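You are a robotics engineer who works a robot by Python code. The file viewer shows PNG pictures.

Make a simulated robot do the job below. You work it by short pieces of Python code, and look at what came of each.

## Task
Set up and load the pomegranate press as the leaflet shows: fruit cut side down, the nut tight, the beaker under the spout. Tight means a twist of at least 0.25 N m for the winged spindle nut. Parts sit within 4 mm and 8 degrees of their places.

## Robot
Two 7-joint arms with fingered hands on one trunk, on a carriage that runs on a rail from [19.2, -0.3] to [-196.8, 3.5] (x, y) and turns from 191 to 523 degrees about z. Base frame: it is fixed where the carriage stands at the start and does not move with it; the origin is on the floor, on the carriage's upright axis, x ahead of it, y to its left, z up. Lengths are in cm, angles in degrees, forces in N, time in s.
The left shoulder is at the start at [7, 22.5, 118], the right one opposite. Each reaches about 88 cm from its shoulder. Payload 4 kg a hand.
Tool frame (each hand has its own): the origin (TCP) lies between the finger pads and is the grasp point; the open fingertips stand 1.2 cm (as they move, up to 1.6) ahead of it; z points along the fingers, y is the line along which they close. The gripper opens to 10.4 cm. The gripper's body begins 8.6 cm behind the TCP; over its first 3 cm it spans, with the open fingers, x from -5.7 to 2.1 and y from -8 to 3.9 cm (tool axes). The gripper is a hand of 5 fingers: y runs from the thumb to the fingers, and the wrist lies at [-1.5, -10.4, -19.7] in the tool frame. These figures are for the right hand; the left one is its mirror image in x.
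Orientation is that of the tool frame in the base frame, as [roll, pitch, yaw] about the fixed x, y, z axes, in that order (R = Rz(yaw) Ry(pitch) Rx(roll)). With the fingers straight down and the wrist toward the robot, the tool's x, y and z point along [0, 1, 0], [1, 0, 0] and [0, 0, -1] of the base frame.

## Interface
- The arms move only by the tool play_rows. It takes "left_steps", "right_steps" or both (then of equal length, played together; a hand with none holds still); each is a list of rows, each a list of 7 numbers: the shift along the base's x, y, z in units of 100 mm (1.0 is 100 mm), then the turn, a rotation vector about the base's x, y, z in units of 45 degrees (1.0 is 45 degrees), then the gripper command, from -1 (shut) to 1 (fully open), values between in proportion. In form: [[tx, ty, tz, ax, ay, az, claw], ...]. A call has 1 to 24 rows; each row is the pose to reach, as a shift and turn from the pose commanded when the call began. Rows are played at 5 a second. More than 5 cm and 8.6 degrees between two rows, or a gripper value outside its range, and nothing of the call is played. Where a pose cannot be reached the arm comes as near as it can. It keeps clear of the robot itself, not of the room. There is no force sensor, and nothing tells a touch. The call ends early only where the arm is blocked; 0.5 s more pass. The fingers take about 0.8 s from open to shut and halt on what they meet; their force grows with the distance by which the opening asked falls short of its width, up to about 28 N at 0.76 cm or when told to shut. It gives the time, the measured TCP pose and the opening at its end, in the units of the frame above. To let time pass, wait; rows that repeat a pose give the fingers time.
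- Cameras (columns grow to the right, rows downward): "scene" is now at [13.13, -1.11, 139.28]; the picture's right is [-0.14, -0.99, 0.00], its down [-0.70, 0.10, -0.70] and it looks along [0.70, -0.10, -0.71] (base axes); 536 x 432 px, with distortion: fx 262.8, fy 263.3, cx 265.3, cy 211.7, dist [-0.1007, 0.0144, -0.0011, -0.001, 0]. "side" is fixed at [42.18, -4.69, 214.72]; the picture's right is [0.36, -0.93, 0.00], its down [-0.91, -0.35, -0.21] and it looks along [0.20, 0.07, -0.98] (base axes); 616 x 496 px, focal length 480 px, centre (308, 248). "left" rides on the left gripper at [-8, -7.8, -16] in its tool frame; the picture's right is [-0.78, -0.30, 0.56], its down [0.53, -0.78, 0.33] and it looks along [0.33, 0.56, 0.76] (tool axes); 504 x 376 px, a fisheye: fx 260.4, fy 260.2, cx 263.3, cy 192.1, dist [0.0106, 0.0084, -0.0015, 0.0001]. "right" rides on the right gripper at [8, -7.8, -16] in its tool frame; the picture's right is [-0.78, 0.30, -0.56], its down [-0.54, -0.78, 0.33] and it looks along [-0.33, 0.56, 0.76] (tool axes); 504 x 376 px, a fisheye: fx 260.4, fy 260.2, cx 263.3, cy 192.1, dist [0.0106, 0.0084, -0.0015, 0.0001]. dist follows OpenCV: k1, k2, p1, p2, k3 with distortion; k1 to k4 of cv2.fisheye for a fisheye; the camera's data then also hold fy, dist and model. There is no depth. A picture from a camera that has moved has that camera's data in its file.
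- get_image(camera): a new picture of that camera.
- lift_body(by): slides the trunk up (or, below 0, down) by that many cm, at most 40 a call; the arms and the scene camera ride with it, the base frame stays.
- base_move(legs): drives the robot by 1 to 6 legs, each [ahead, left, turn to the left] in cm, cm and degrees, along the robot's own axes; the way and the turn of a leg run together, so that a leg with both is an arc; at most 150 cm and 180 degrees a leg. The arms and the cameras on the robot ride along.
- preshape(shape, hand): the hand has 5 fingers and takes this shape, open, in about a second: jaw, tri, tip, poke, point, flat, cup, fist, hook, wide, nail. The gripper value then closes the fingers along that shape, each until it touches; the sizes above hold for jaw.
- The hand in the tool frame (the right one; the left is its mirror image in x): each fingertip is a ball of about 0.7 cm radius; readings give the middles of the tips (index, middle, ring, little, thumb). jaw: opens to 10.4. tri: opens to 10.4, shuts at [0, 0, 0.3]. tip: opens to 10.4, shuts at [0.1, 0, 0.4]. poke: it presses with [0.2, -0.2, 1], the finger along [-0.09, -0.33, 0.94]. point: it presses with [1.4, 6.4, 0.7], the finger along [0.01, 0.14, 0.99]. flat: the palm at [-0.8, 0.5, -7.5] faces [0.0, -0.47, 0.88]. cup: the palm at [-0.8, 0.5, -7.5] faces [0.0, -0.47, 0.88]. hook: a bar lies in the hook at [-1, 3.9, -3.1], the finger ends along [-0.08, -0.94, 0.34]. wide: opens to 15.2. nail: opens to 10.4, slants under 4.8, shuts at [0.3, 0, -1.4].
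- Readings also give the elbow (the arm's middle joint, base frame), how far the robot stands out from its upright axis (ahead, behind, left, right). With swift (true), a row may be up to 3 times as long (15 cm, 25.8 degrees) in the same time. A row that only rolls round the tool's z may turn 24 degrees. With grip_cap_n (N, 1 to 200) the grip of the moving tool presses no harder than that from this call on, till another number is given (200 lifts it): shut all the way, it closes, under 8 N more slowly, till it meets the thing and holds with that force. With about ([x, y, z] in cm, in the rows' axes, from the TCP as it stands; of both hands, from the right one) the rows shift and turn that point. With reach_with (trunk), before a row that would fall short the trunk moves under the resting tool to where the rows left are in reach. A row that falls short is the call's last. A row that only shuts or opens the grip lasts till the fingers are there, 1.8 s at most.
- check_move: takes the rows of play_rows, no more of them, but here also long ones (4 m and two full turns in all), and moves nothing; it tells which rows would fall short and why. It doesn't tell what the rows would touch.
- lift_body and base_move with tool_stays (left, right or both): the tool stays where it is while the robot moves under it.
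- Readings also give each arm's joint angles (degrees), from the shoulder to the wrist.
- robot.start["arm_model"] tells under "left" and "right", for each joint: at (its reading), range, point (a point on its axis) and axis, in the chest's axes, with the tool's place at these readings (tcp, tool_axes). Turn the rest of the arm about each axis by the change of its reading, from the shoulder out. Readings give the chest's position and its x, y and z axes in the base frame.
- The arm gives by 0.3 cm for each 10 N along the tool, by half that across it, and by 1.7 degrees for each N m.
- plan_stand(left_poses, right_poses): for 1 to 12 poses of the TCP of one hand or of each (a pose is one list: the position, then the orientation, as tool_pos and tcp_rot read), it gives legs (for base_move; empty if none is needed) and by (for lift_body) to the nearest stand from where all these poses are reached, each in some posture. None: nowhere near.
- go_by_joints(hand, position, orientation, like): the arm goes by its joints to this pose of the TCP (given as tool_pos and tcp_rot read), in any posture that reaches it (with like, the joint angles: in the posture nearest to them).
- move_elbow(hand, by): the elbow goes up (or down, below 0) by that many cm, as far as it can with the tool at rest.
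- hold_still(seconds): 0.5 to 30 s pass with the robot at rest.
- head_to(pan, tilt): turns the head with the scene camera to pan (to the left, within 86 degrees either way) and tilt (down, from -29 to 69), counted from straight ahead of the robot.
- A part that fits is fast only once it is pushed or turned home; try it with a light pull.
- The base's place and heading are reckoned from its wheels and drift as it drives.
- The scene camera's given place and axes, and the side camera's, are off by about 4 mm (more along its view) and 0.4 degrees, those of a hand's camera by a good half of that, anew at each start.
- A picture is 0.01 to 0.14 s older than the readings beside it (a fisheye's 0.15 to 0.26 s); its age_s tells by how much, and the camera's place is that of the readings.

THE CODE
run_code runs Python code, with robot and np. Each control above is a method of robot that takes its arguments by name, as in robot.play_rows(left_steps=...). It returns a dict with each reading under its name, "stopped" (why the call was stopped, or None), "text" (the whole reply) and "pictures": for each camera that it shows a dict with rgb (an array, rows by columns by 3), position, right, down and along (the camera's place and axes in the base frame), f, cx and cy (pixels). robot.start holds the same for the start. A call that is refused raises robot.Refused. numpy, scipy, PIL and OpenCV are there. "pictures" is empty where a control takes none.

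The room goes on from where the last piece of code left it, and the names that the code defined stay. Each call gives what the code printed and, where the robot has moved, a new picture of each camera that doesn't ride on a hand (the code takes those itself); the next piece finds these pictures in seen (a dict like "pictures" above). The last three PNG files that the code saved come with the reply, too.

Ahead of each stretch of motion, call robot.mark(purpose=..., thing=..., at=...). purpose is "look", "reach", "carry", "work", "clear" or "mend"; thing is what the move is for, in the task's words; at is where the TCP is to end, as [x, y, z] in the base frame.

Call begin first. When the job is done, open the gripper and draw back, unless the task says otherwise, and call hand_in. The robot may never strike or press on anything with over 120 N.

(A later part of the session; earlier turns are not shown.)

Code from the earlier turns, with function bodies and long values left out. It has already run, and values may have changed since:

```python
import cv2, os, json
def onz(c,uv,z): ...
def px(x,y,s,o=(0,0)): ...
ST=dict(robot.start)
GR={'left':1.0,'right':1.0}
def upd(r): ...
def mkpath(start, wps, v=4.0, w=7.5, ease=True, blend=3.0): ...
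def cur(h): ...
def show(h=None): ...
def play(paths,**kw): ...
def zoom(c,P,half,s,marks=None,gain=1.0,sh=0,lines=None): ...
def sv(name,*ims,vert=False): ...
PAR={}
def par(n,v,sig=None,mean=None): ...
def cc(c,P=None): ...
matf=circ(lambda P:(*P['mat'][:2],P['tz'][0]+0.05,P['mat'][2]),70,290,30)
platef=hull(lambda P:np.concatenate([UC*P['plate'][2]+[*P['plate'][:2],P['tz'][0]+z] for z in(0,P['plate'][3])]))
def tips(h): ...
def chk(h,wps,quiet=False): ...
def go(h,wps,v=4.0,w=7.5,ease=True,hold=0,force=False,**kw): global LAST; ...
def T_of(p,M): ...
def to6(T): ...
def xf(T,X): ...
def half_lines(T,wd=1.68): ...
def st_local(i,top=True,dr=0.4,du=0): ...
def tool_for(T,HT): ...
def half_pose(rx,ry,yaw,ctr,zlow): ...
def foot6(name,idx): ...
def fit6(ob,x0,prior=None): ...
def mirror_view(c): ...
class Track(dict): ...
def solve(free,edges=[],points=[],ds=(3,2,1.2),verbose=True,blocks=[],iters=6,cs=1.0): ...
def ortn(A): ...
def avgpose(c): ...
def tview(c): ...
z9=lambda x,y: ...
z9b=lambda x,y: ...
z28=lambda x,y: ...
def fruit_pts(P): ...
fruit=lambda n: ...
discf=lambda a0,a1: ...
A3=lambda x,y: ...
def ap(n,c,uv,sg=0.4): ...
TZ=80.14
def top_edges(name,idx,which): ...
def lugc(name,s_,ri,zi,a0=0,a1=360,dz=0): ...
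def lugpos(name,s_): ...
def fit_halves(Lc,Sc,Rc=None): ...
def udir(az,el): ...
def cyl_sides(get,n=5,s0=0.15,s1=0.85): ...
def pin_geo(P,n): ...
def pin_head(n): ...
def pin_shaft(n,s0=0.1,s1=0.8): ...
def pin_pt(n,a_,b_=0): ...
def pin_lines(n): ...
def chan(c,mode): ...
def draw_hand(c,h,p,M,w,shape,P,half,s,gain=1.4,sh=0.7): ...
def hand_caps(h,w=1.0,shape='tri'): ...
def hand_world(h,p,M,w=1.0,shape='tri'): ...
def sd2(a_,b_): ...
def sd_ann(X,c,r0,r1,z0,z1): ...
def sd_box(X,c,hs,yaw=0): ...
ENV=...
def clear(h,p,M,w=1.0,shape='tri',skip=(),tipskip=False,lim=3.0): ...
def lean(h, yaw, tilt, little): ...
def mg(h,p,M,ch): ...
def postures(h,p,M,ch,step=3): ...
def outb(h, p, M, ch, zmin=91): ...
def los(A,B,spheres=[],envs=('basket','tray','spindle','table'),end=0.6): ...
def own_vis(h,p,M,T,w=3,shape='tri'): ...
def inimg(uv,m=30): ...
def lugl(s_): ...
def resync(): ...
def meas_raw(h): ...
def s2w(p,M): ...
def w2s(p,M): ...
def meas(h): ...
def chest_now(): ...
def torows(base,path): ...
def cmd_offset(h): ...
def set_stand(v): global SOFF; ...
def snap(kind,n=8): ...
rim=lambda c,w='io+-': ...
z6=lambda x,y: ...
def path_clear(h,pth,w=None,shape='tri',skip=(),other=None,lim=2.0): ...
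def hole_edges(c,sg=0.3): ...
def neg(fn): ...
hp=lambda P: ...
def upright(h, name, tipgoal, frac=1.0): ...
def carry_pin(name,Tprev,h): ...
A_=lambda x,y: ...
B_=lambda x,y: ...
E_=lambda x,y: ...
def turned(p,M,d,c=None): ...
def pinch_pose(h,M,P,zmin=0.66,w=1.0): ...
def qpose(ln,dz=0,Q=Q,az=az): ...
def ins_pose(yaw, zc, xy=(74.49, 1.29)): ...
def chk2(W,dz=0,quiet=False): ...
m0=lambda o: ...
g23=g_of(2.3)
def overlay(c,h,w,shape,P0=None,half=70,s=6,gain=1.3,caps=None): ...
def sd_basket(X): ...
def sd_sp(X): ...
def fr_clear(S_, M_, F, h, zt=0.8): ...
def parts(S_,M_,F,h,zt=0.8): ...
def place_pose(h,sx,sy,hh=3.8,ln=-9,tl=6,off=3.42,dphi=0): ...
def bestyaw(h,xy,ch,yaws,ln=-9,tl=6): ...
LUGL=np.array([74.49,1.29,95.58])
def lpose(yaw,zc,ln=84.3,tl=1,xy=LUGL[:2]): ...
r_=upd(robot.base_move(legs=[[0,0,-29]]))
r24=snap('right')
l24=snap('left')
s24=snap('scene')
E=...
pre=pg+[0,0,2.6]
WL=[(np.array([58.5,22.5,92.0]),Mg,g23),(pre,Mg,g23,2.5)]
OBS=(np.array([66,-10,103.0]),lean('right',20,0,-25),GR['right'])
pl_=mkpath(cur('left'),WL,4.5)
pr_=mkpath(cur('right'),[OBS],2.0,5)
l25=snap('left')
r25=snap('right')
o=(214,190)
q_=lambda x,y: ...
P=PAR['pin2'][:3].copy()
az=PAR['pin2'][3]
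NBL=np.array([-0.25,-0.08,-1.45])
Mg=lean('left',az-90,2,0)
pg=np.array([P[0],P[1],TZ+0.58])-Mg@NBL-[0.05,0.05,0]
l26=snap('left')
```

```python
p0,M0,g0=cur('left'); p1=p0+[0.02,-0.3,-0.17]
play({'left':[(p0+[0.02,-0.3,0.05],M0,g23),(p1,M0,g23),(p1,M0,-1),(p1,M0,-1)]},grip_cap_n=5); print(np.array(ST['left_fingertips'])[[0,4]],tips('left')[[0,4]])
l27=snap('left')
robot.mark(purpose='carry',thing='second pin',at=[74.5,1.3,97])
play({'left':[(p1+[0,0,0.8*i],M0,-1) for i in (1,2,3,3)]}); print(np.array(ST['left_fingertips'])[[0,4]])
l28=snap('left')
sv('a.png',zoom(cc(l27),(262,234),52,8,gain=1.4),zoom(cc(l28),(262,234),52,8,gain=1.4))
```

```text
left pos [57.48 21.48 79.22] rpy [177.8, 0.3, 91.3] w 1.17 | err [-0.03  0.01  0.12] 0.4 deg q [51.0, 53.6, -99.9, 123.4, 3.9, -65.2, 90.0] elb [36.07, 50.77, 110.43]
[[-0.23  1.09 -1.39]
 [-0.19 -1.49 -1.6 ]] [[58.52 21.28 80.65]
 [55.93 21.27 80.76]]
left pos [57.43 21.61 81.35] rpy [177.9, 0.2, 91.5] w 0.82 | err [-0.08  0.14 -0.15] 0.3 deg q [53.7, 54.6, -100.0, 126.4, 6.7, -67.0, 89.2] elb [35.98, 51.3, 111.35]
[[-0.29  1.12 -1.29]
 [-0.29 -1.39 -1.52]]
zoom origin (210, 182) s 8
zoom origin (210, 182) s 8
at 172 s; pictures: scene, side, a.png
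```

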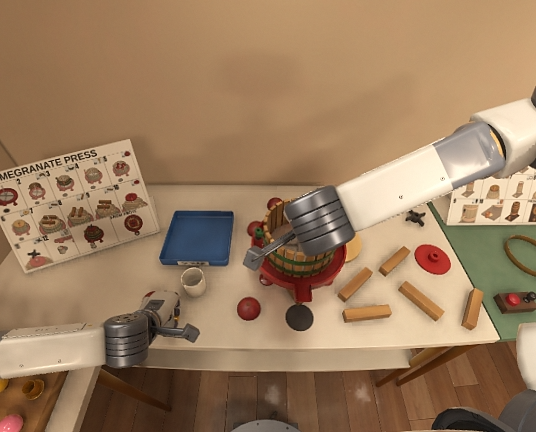

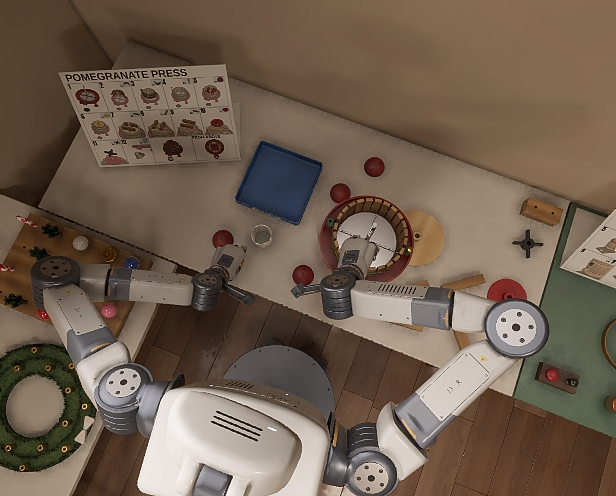

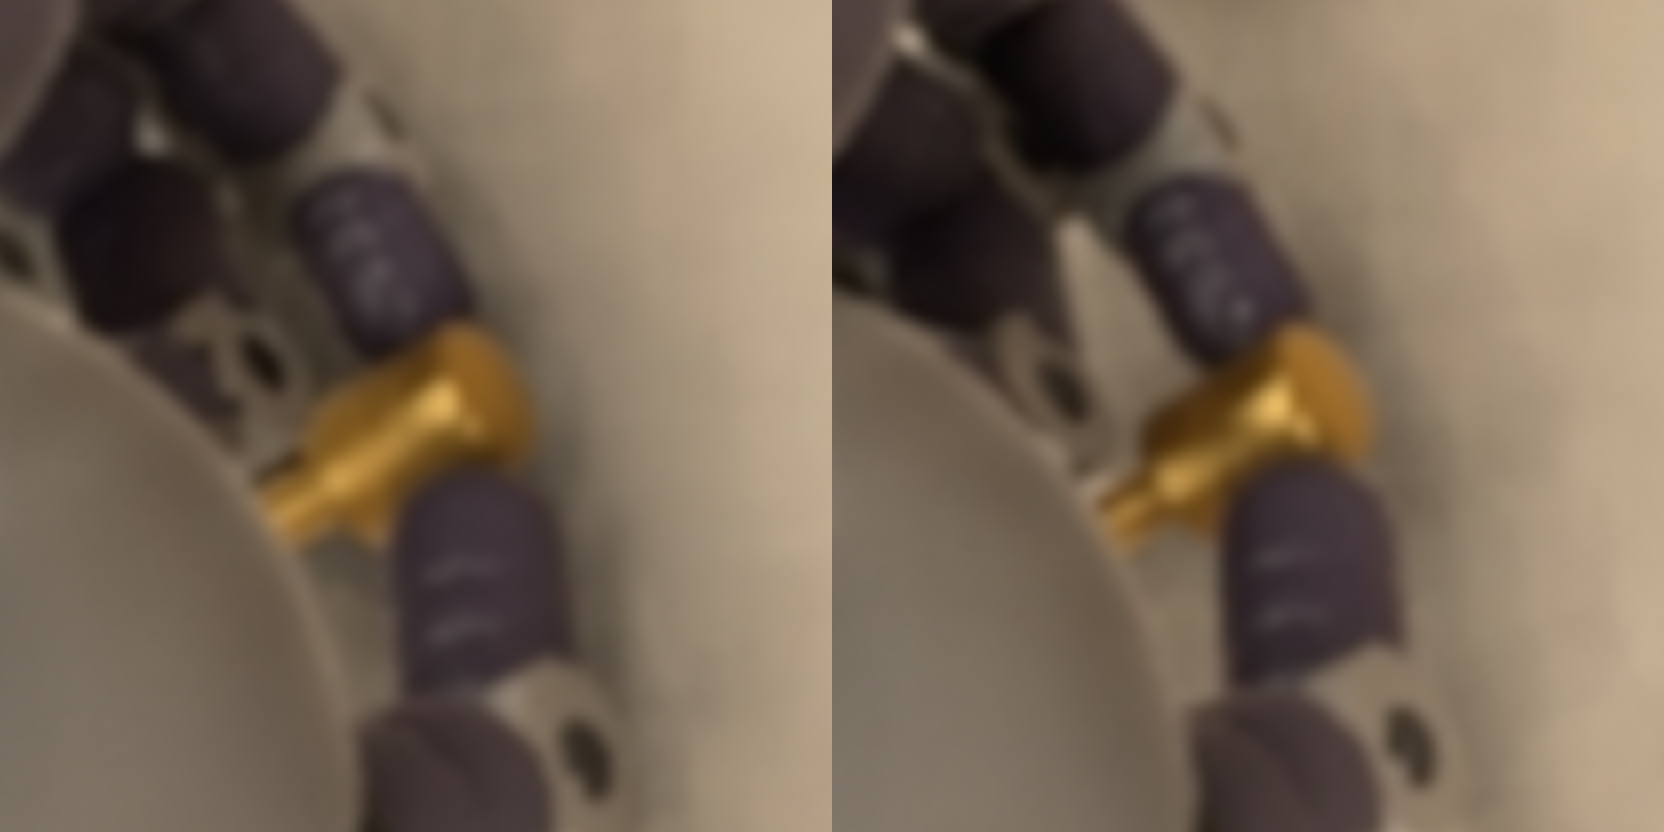

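```python
hl=np.array([-0.15,-0.13,-1.48]); ul=np.array([np.cos(np.radians(6)),0.0,np.sin(np.radians(6))])
hole=onz(cc(r25),px(1331-880,449,8,(143,41)),95.58); print('hole by right cam',hole)
pI,MI=ins_pose(0,100.9,(74.47,1.22)); print(pI)
p0,M0,_=cur('left')
W=[(p0+[0.3,-0.3,9],lean('left',1,2,8),-1),(np.array([69,7.5,101.5]),lean('left',0,1,62),-1),(pI,MI,-1)]
pth=mkpath(cur('left'),W,3.5,7.5); oth=hand_world('right',*meas('right'),2.3,'tip'); print(len(pth),path_clear('left',pth,1.0,'tip',other=oth,lim=3))
tipw=np.array([p_+M_@(hl+4.27*ul) for p_,M_,_ in pth]); print({n:round(f_(tipw).min(),1) for n,f_ in ENV.items() if f_(tipw).min()<4})
print(chk('left',W+[(*ins_pose(0,96.4),-1)]))
go('left',W,3.5,7.5,hold=1)
r29=snap('right'); l29=snap('left'); s29=snap('scene'); print(l29['tips'][[0,4]])
pm,Mm=meas('left'); c_=pm+Mm@hl; u_=Mm@ul; par('pv2',[*c_,57.3*u_[0]/-u_[2],57.3*u_[1]/-u_[2]],[.12,.15,.2,3,4])
sv('a.png',zoom(cc(r29),LUGL+[0,0,2.5],50,9,gain=1.3,marks=[hole],lines=pin_lines('pv2')),zoom(cc(l29),(250,240),60,7.5,gain=1.3,marks=[hole],lines=pin_lines('pv2')))
```

```text
hole by right cam [74.61  1.19 95.58]
[ 74.6   -0.24 100.6 ]
14 {'table': (2.03, 0), 'beaker': (2.49, 0), 'basket': (1.79, 13), 'lugs': (1.98, 13)}
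{'table': np.float64(4.0), 'basket': np.float64(1.2), 'hoop': np.float64(1.4), 'lugs': np.float64(1.1)}
every row is in reach
True
left pos [ 74.55  -0.18 100.47] rpy [179.6, 83.9, 89.5] w 0.82 | err [-0.05  0.06 -0.13] 0.2 deg q [53.2, 34.8, -80.2, 94.4, 49.3, 4.7, 96.2] elb [43.62, 43.36, 107.39]
[[-0.29  1.12 -1.29]
 [-0.29 -1.39 -1.52]]
zoom origin (166, 38) s 9
zoom origin (190, 180) s 7.5
at 175 s; pictures: scene, side, a.png
```

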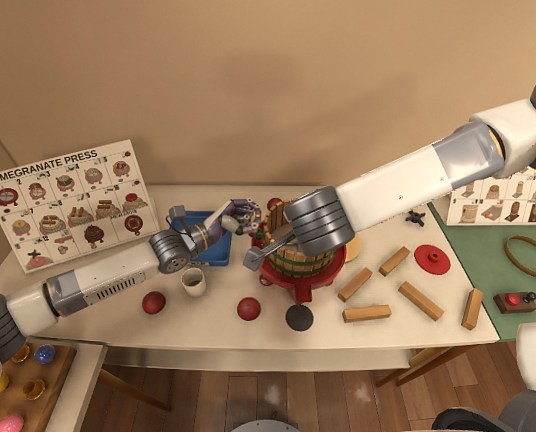

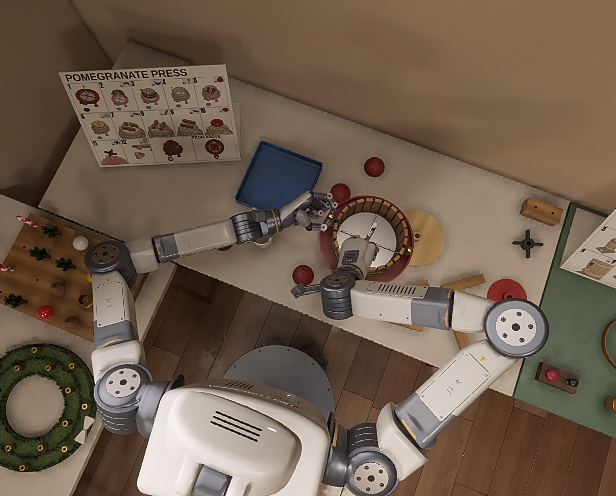

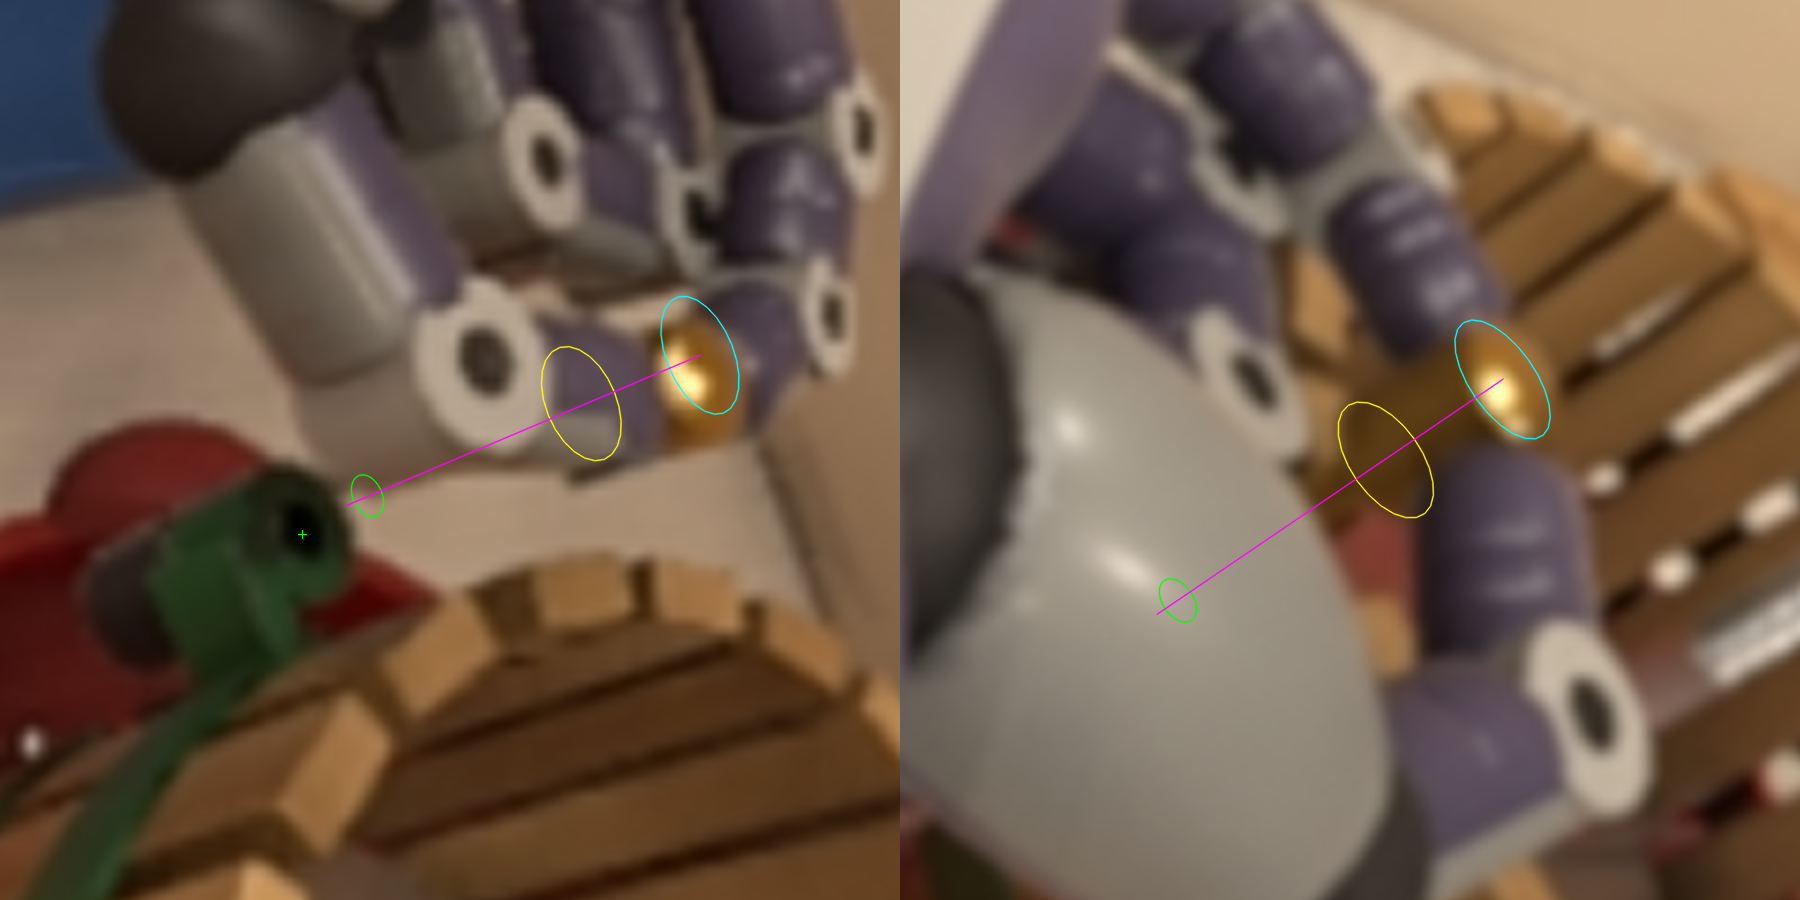

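```python
for p_,M_ in [(np.array([67,-18,103.5]),lean('right',22,0,-25)),(np.array([68,-17,104.0]),lean('right',25,0,-25)),(np.array([68,-16,103.0]),lean('right',30,0,-27))]:
    uv,D_,gap,k=own_vis('right',p_,M_,LUGL,2.3,'tip'); v_=k['position']-LUGL
    print(uv.round(),round(D_),round(gap),'el',round(np.degrees(np.arcsin(v_[2]/D_))),'az',round(np.degrees(np.arctan2(v_[1],v_[0]))%360),round(los(k['position'],LUGL+[0,0,.2],envs=('basket','spindle')),2),clear('right',p_,M_,2.3,'tip',lim=4),m0(outb('right',p_,M_,chest_now())))
OBS=(np.array([68,-16.5,103.5]),lean('right',27,0,-26),GR['right'])
robot.mark(purpose='look',thing='second pin and left lug',at=OBS[0].tolist())
go('right',[OBS],3.0,hold=1)
r30=snap('right')
sv('a.png',zoom(cc(r30),LUGL+[0,0,2.5],45,11,gain=1.3,marks=[hole]),zoom(cc(r30),LUGL+[0,0,2.5],45,11,gain=1.3,marks=[LUGL],lines=pin_lines('pv2')))
```

```text
[167.  32.] 29 42 el 41 az 205 0.47 {} 5
[168.  45.] 29 42 el 42 az 205 0.5 {} 7
[190.  51.] 29 39 el 39 az 203 0.5 {'basket': 3.83, 'spindle': 3.91} 6
right pos [ 67.99 -16.29 103.57] rpy [-179.6, 25.8, 117.1] w 2.31 | err [-0.01  0.21  0.07] 0.4 deg q [115.6, 51.2, -124.0, 136.4, -134.0, 75.9, -114.0] elb [52.14, -44.04, 133.11]
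zoom origin (149, -7) s 11
zoom origin (149, -7) s 11
at 176 s; pictures: scene, side, a.png
```

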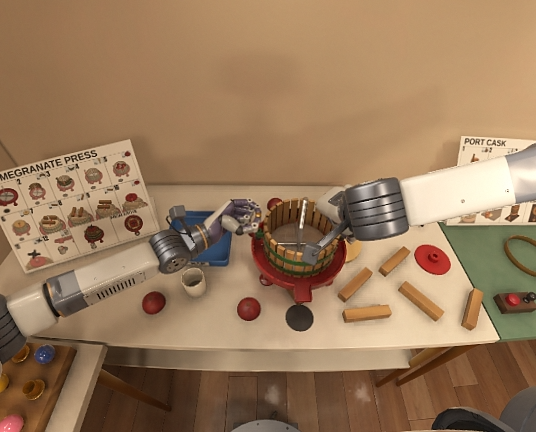

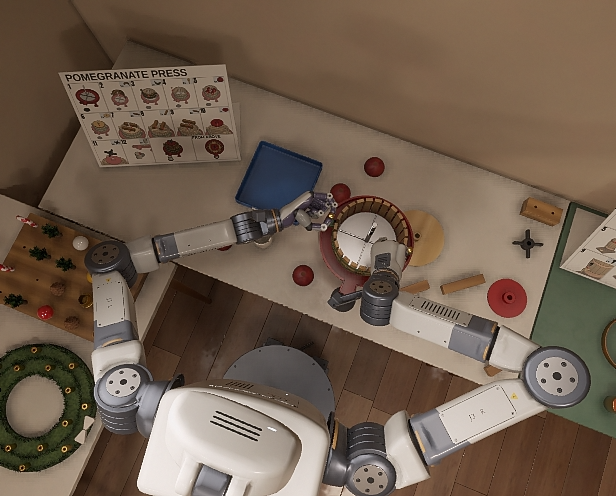

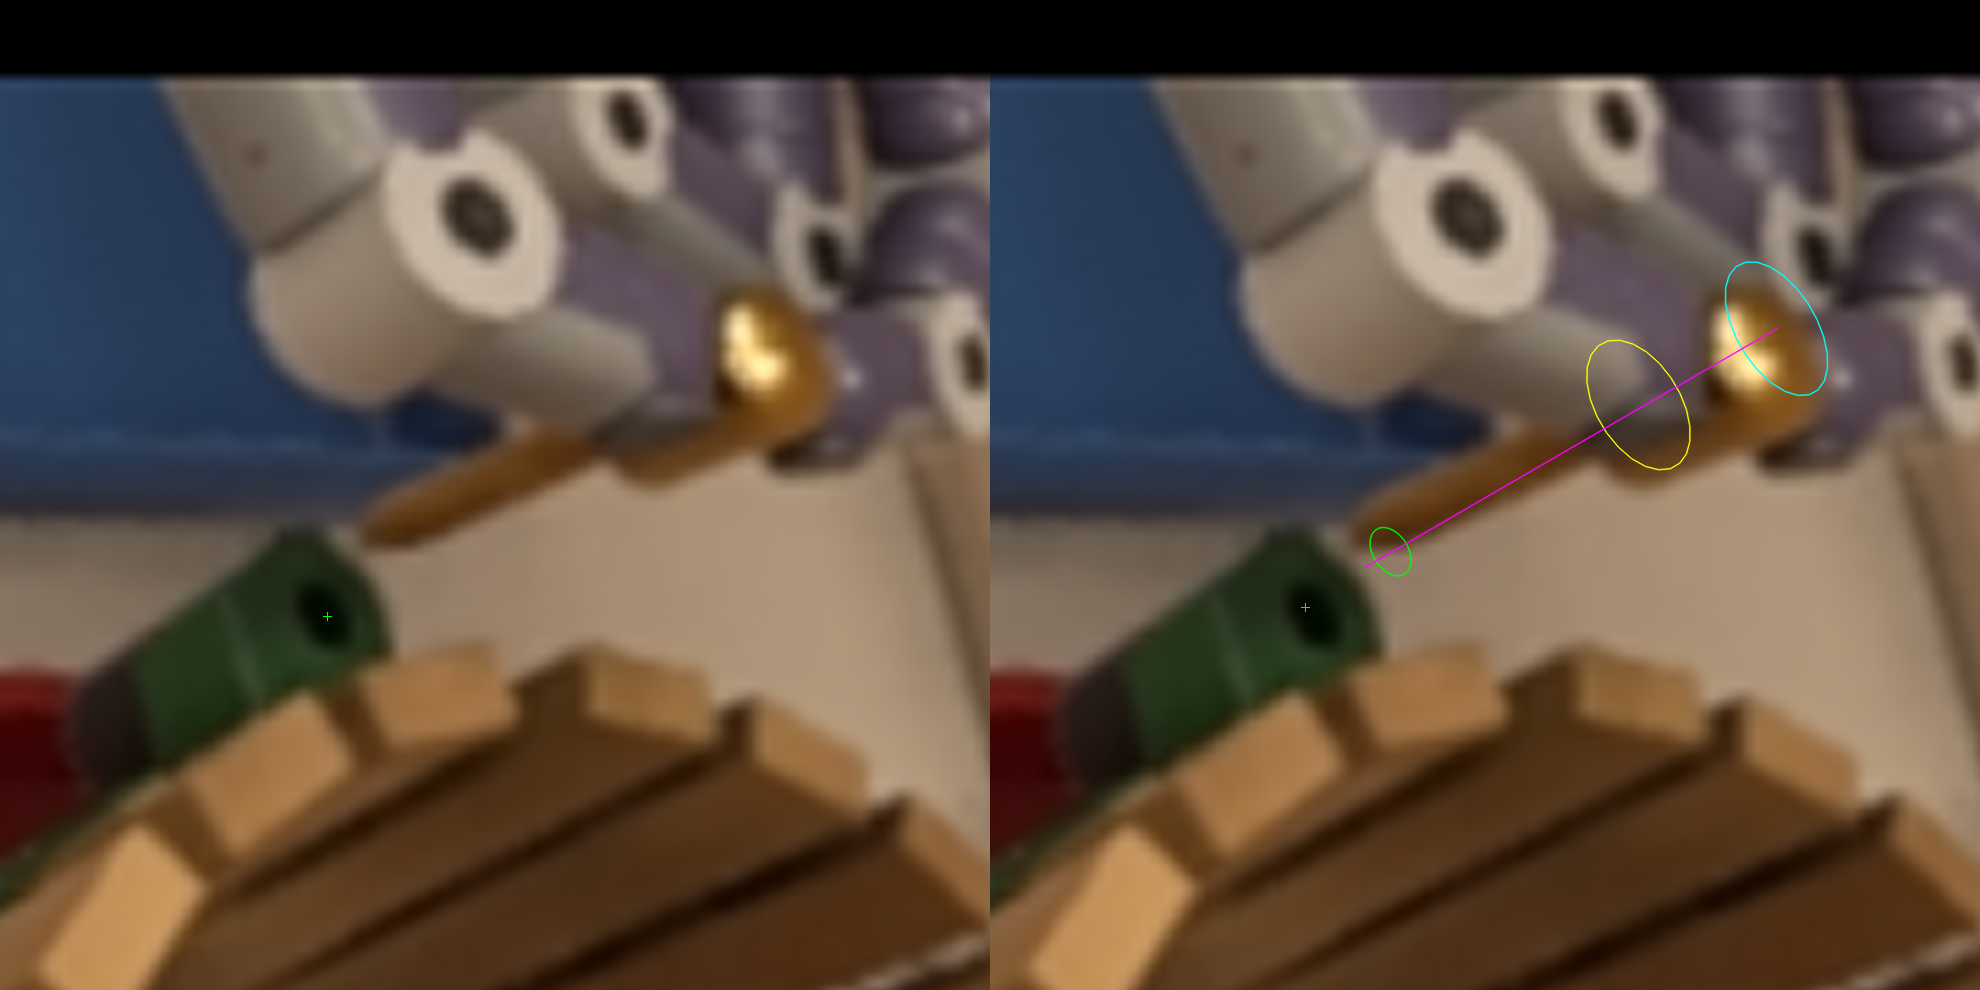

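```python
d30=snap('side'); o=(149,-7); q_=lambda x,y:px(x,y,11,o)
par('hole',[74.55,1.22,95.58],[.3,.3,.06]); hpt=lambda P:P['hole']
pm,Mm=meas('left'); c_=pm+Mm@hl; par('pv2',[*c_,0,5],[.15,.2,.2,2.5,5])
pts=[(r30,hpt,q_(323,616),.3),(r25,hpt,px(1331-880,449,8,(143,41)),.3),(r30,pin_pt('pv2',1,1),q_(360,538),.4),(r30,pin_pt('pv2',-1,0),q_(773,357),.6),
     (r29,pin_pt('pv2',-1,0),px(697,385,9,(166,38)),.7),(l29,pin_pt('pv2',-1,0),px(1502-900,378,7.5,(190,180)),.7),(l29,pin_pt('pv2',1,0.28),px(1325-900,492,7.5,(190,180)),1.0)]
solve(['pv2','hole']+['v_'+v['name'] for v in (r30,r29,r25,l29)],[(r30,pin_shaft('pv2',0.35,0.8),'rgb')],pts,ds=(2.5,1.5))
print('tip',pin_pt('pv2',1,1)(PAR))
sv('a.png',zoom(cc(r30),LUGL+[0,0,2.5],45,10,gain=1.3,marks=[PAR['hole']],lines=pin_lines('pv2')),zoom(cc(d30),LUGL+[0,0,3],15,30,gain=1.3,marks=[PAR['hole']],lines=pin_lines('pv2')))
sv('b.png',zoom(cc(l29),(250,240),50,9,gain=1.6,lines=pin_lines('pv2')),zoom(cc(l29),(250,240),50,9,gain=1.6))
```

```text
pv2 [ 74.5    1.15 100.62   0.46   6.7 ] +- [0.06 0.04 0.06 0.95 0.74]
hole [74.61  1.19 95.58] +- [0.08 0.05 0.06]
edges Ri132:14/0.50
points Ri132:0.0 Ri125:0.0 Ri132:0.0 Ri132:0.6 Ri129:0.5 Le130:0.3 Le130:3.4
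tip [74.53  1.65 96.38]
zoom origin (148, -7) s 10
zoom origin (315, 203) s 30
zoom origin (200, 190) s 9
zoom origin (200, 190) s 9
at 176 s; pictures: a.png, b.png
```

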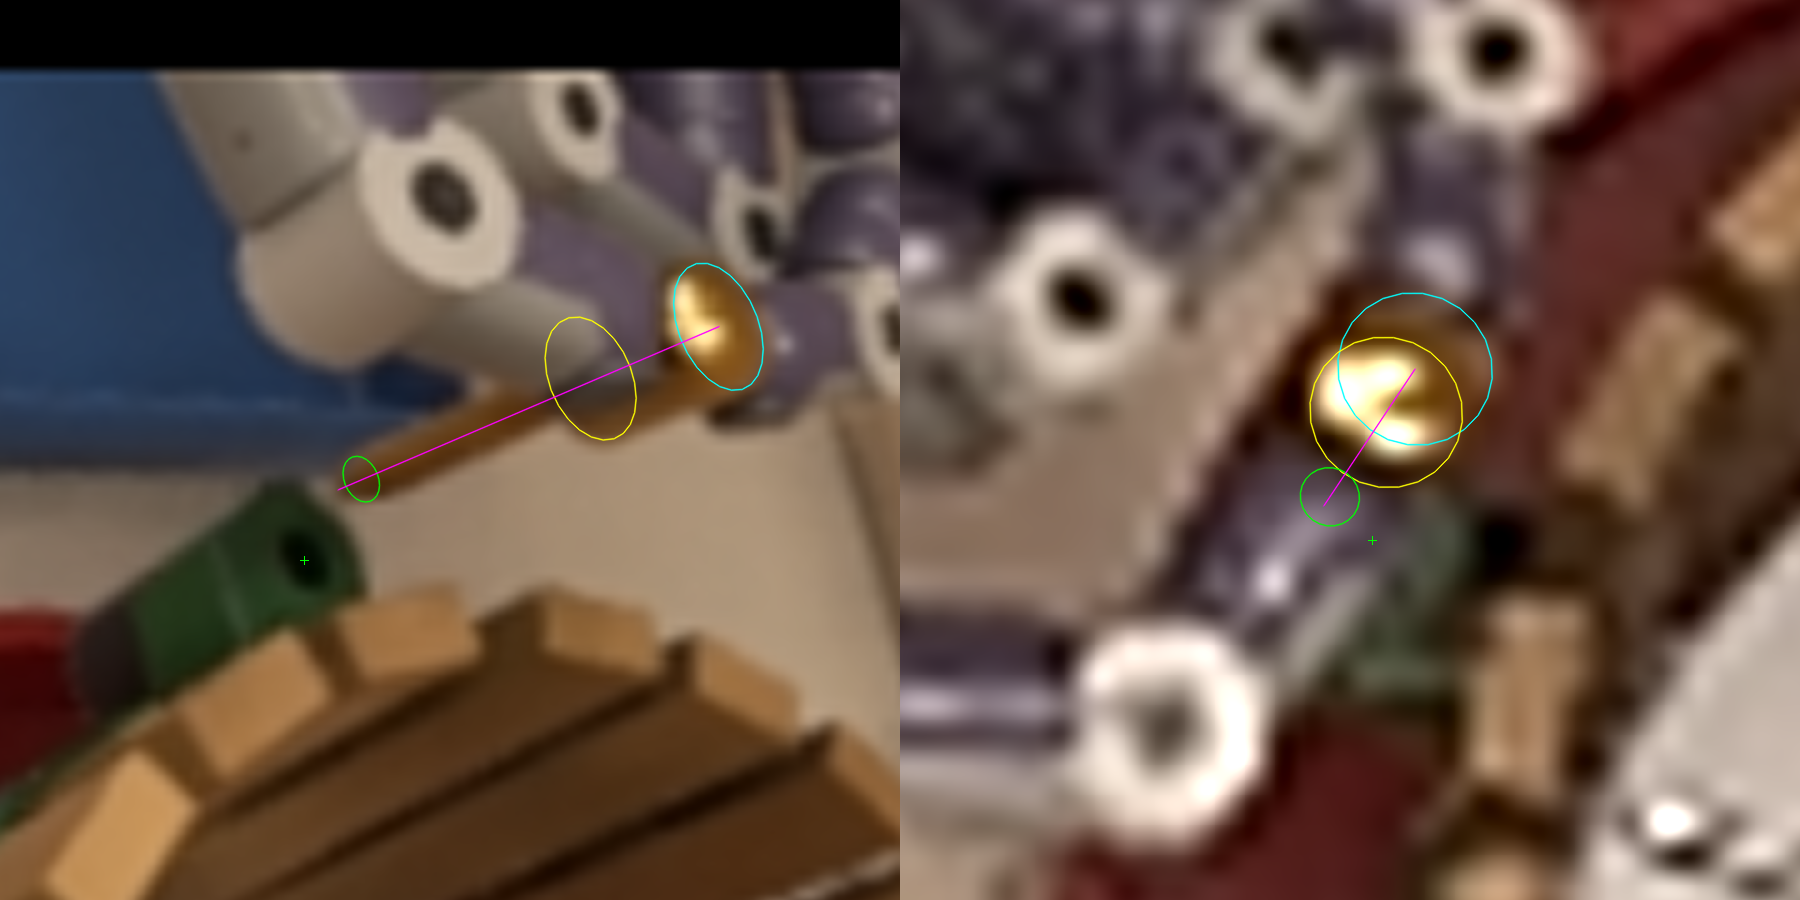

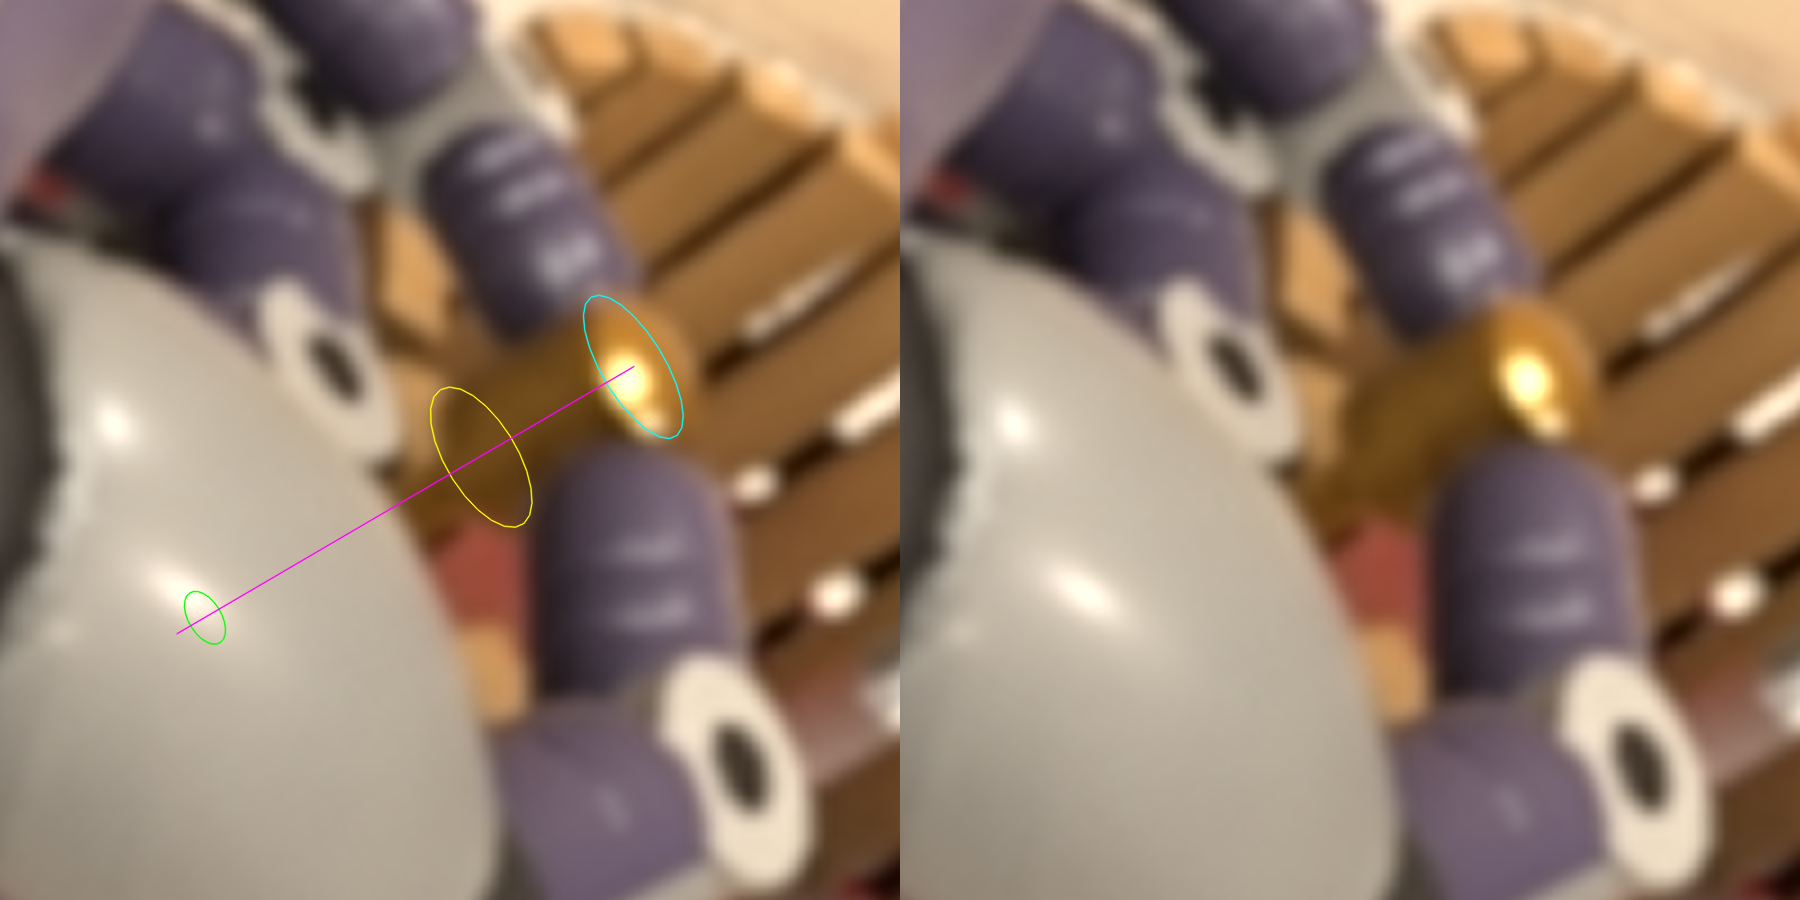

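```python
robot.mark(purpose='carry',thing='second pin',at=[74.6,-0.3,96.3])
T0_=T_of(*meas('left')); p_,M_=upright('left','pv2',[74.58,1.19,95.9]); print(p_)
go('left',[(p_+[0,0,0.25],M_,-1,0.6),(p_,M_,-1,0.4)],w=3.5,hold=1)
carry_pin('pv2',T0_,'left'); print(PAR['pv2'],pin_pt('pv2',1,1)(PAR))
r31=snap('right')
sv('a.png',zoom(cc(r31),LUGL+[0,0,2],36,13,gain=1.5),zoom(cc(r31),LUGL+[0,0,2],36,13,gain=1.5,marks=[PAR['hole']],lines=pin_lines('pv2')))
```

```text
[ 74.68  -0.19 100.3 ]
left pos [ 74.59  -0.21 100.42] rpy [-33.1, 89.3, -123.3] w 0.82 | err [-0.1  -0.02  0.12] 0.2 deg q [51.2, 33.7, -80.3, 91.6, 47.3, 11.7, 100.7] elb [43.45, 43.02, 106.26]
[ 74.5    1.14 100.43   0.03  -0.12] [74.5   1.13 96.16]
zoom origin (154, 4) s 13
zoom origin (154, 4) s 13
at 177 s; pictures: scene, side, a.png
```

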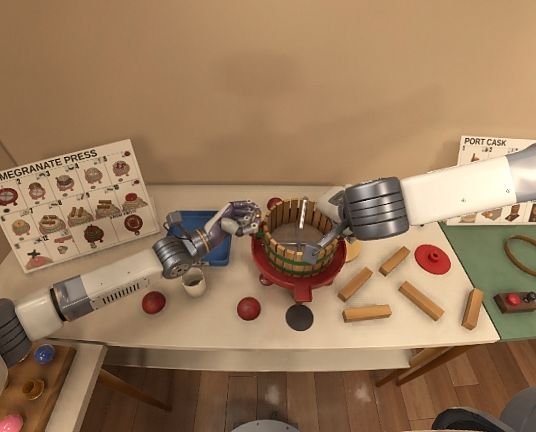

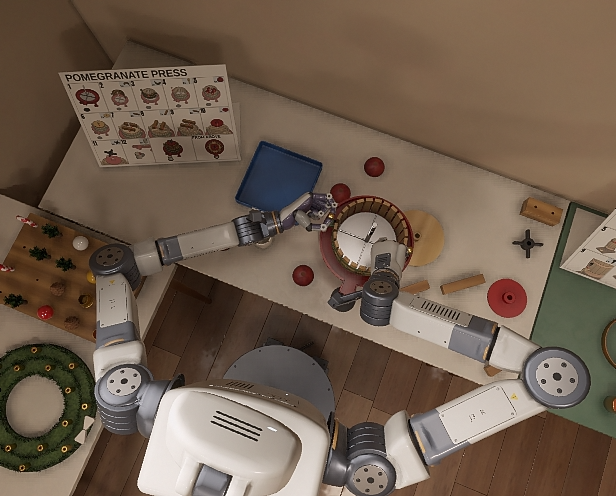

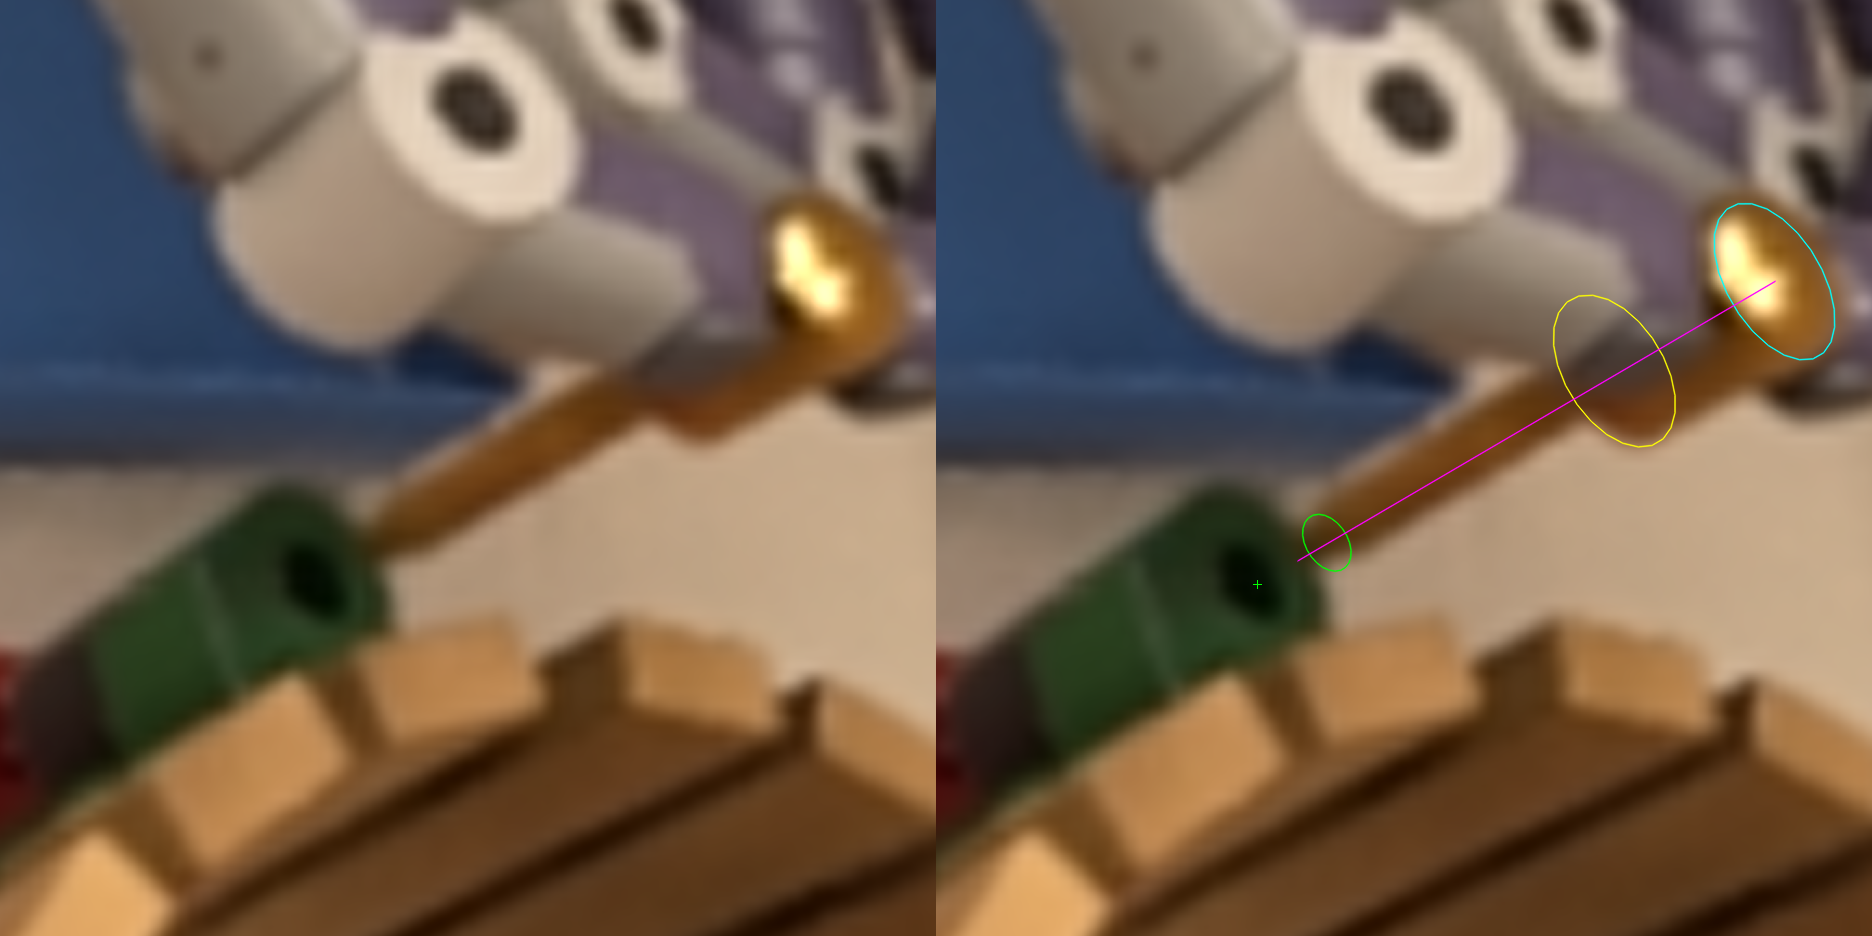

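```python
robot.mark(purpose='work',thing='second pin',at=[74.6,-0.2,96.3])
T0_=T_of(*meas('left')); p0,M0,_=cur('left')
go('left',[(p0+[0.06,0,-1.4],M0,-1,0.4)],hold=1)
carry_pin('pv2',T0_,'left'); print(PAR['pv2'],pin_pt('pv2',1,1)(PAR),np.array(ST['left_fingertips'])[[0,4]])
r32=snap('right')
sv('a.png',zoom(cc(r32),LUGL+[0,0,2],36,13,gain=1.6),zoom(cc(r32),LUGL+[0,0,2],36,13,gain=1.6,marks=[PAR['hole']],lines=pin_lines('pv2')))
```

```text
left pos [74.62 -0.17 98.92] rpy [-45.0, 89.3, -135.2] w 0.82 | err [-0.13  0.02  0.02] 0.2 deg q [50.8, 33.0, -81.6, 89.5, 46.7, 13.7, 100.9] elb [43.33, 42.47, 105.8]
[74.53  1.18 98.93 -0.08 -0.03] [74.52  1.18 94.67] [[-0.29  1.12 -1.29]
 [-0.29 -1.39 -1.52]]
zoom origin (154, 3) s 13
zoom origin (154, 3) s 13
at 179 s; pictures: scene, side, a.png
```

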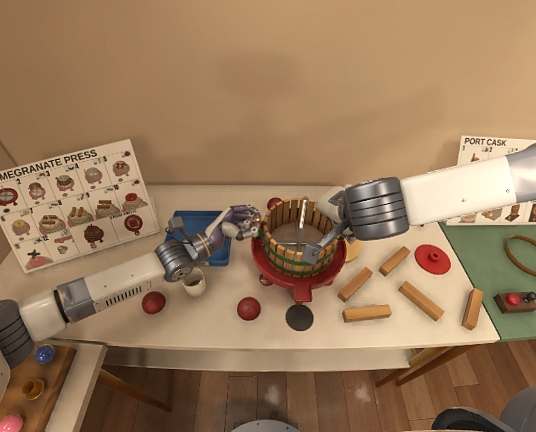

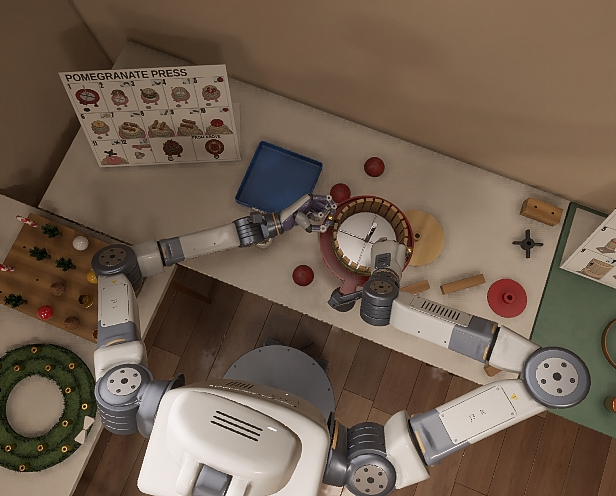

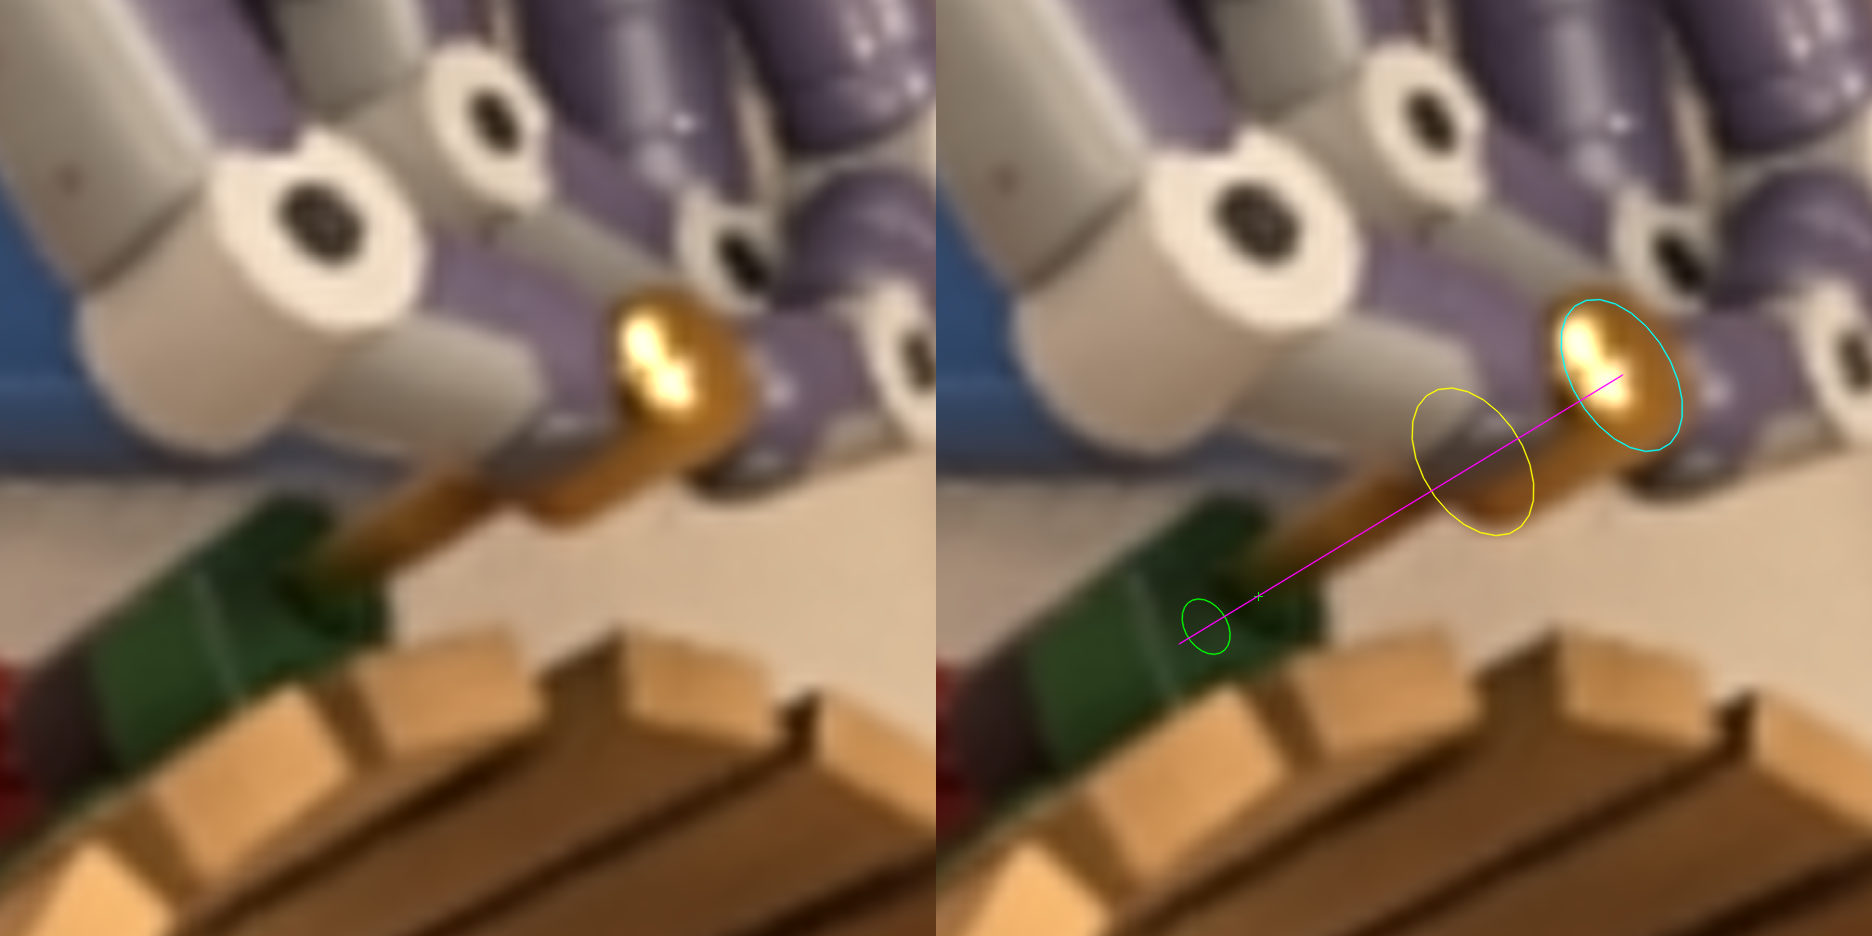

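```python
T0_=T_of(*meas('left')); p0,M0,_=cur('left')
go('left',[(p0+[0.0,-0.06,-2.62],M0,-1,0.45)],hold=1)
carry_pin('pv2',T0_,'left'); print(PAR['pv2'],pin_pt('pv2',1,1)(PAR),np.array(ST['left_fingertips'])[[0,4]])
r33=snap('right')
sv('a.png',zoom(cc(r33),LUGL+[0,0,1],36,13,gain=1.6),zoom(cc(r33),LUGL+[0,0,1],36,13,gain=1.6,marks=[PAR['hole']],lines=pin_lines('pv2')))
```

```text
left pos [74.77 -0.24 96.34] rpy [-45.0, 89.3, -135.2] w 0.82 | err [0.02 0.01 0.06] 0.2 deg q [49.9, 31.4, -83.7, 85.4, 45.5, 17.4, 101.2] elb [43.37, 41.78, 105.28]
[74.68  1.11 96.35 -0.08 -0.03] [74.67  1.11 92.09] [[-0.29  1.12 -1.29]
 [-0.29 -1.39 -1.52]]
zoom origin (148, 8) s 13
zoom origin (148, 8) s 13
at 180 s; pictures: scene, side, a.png
```

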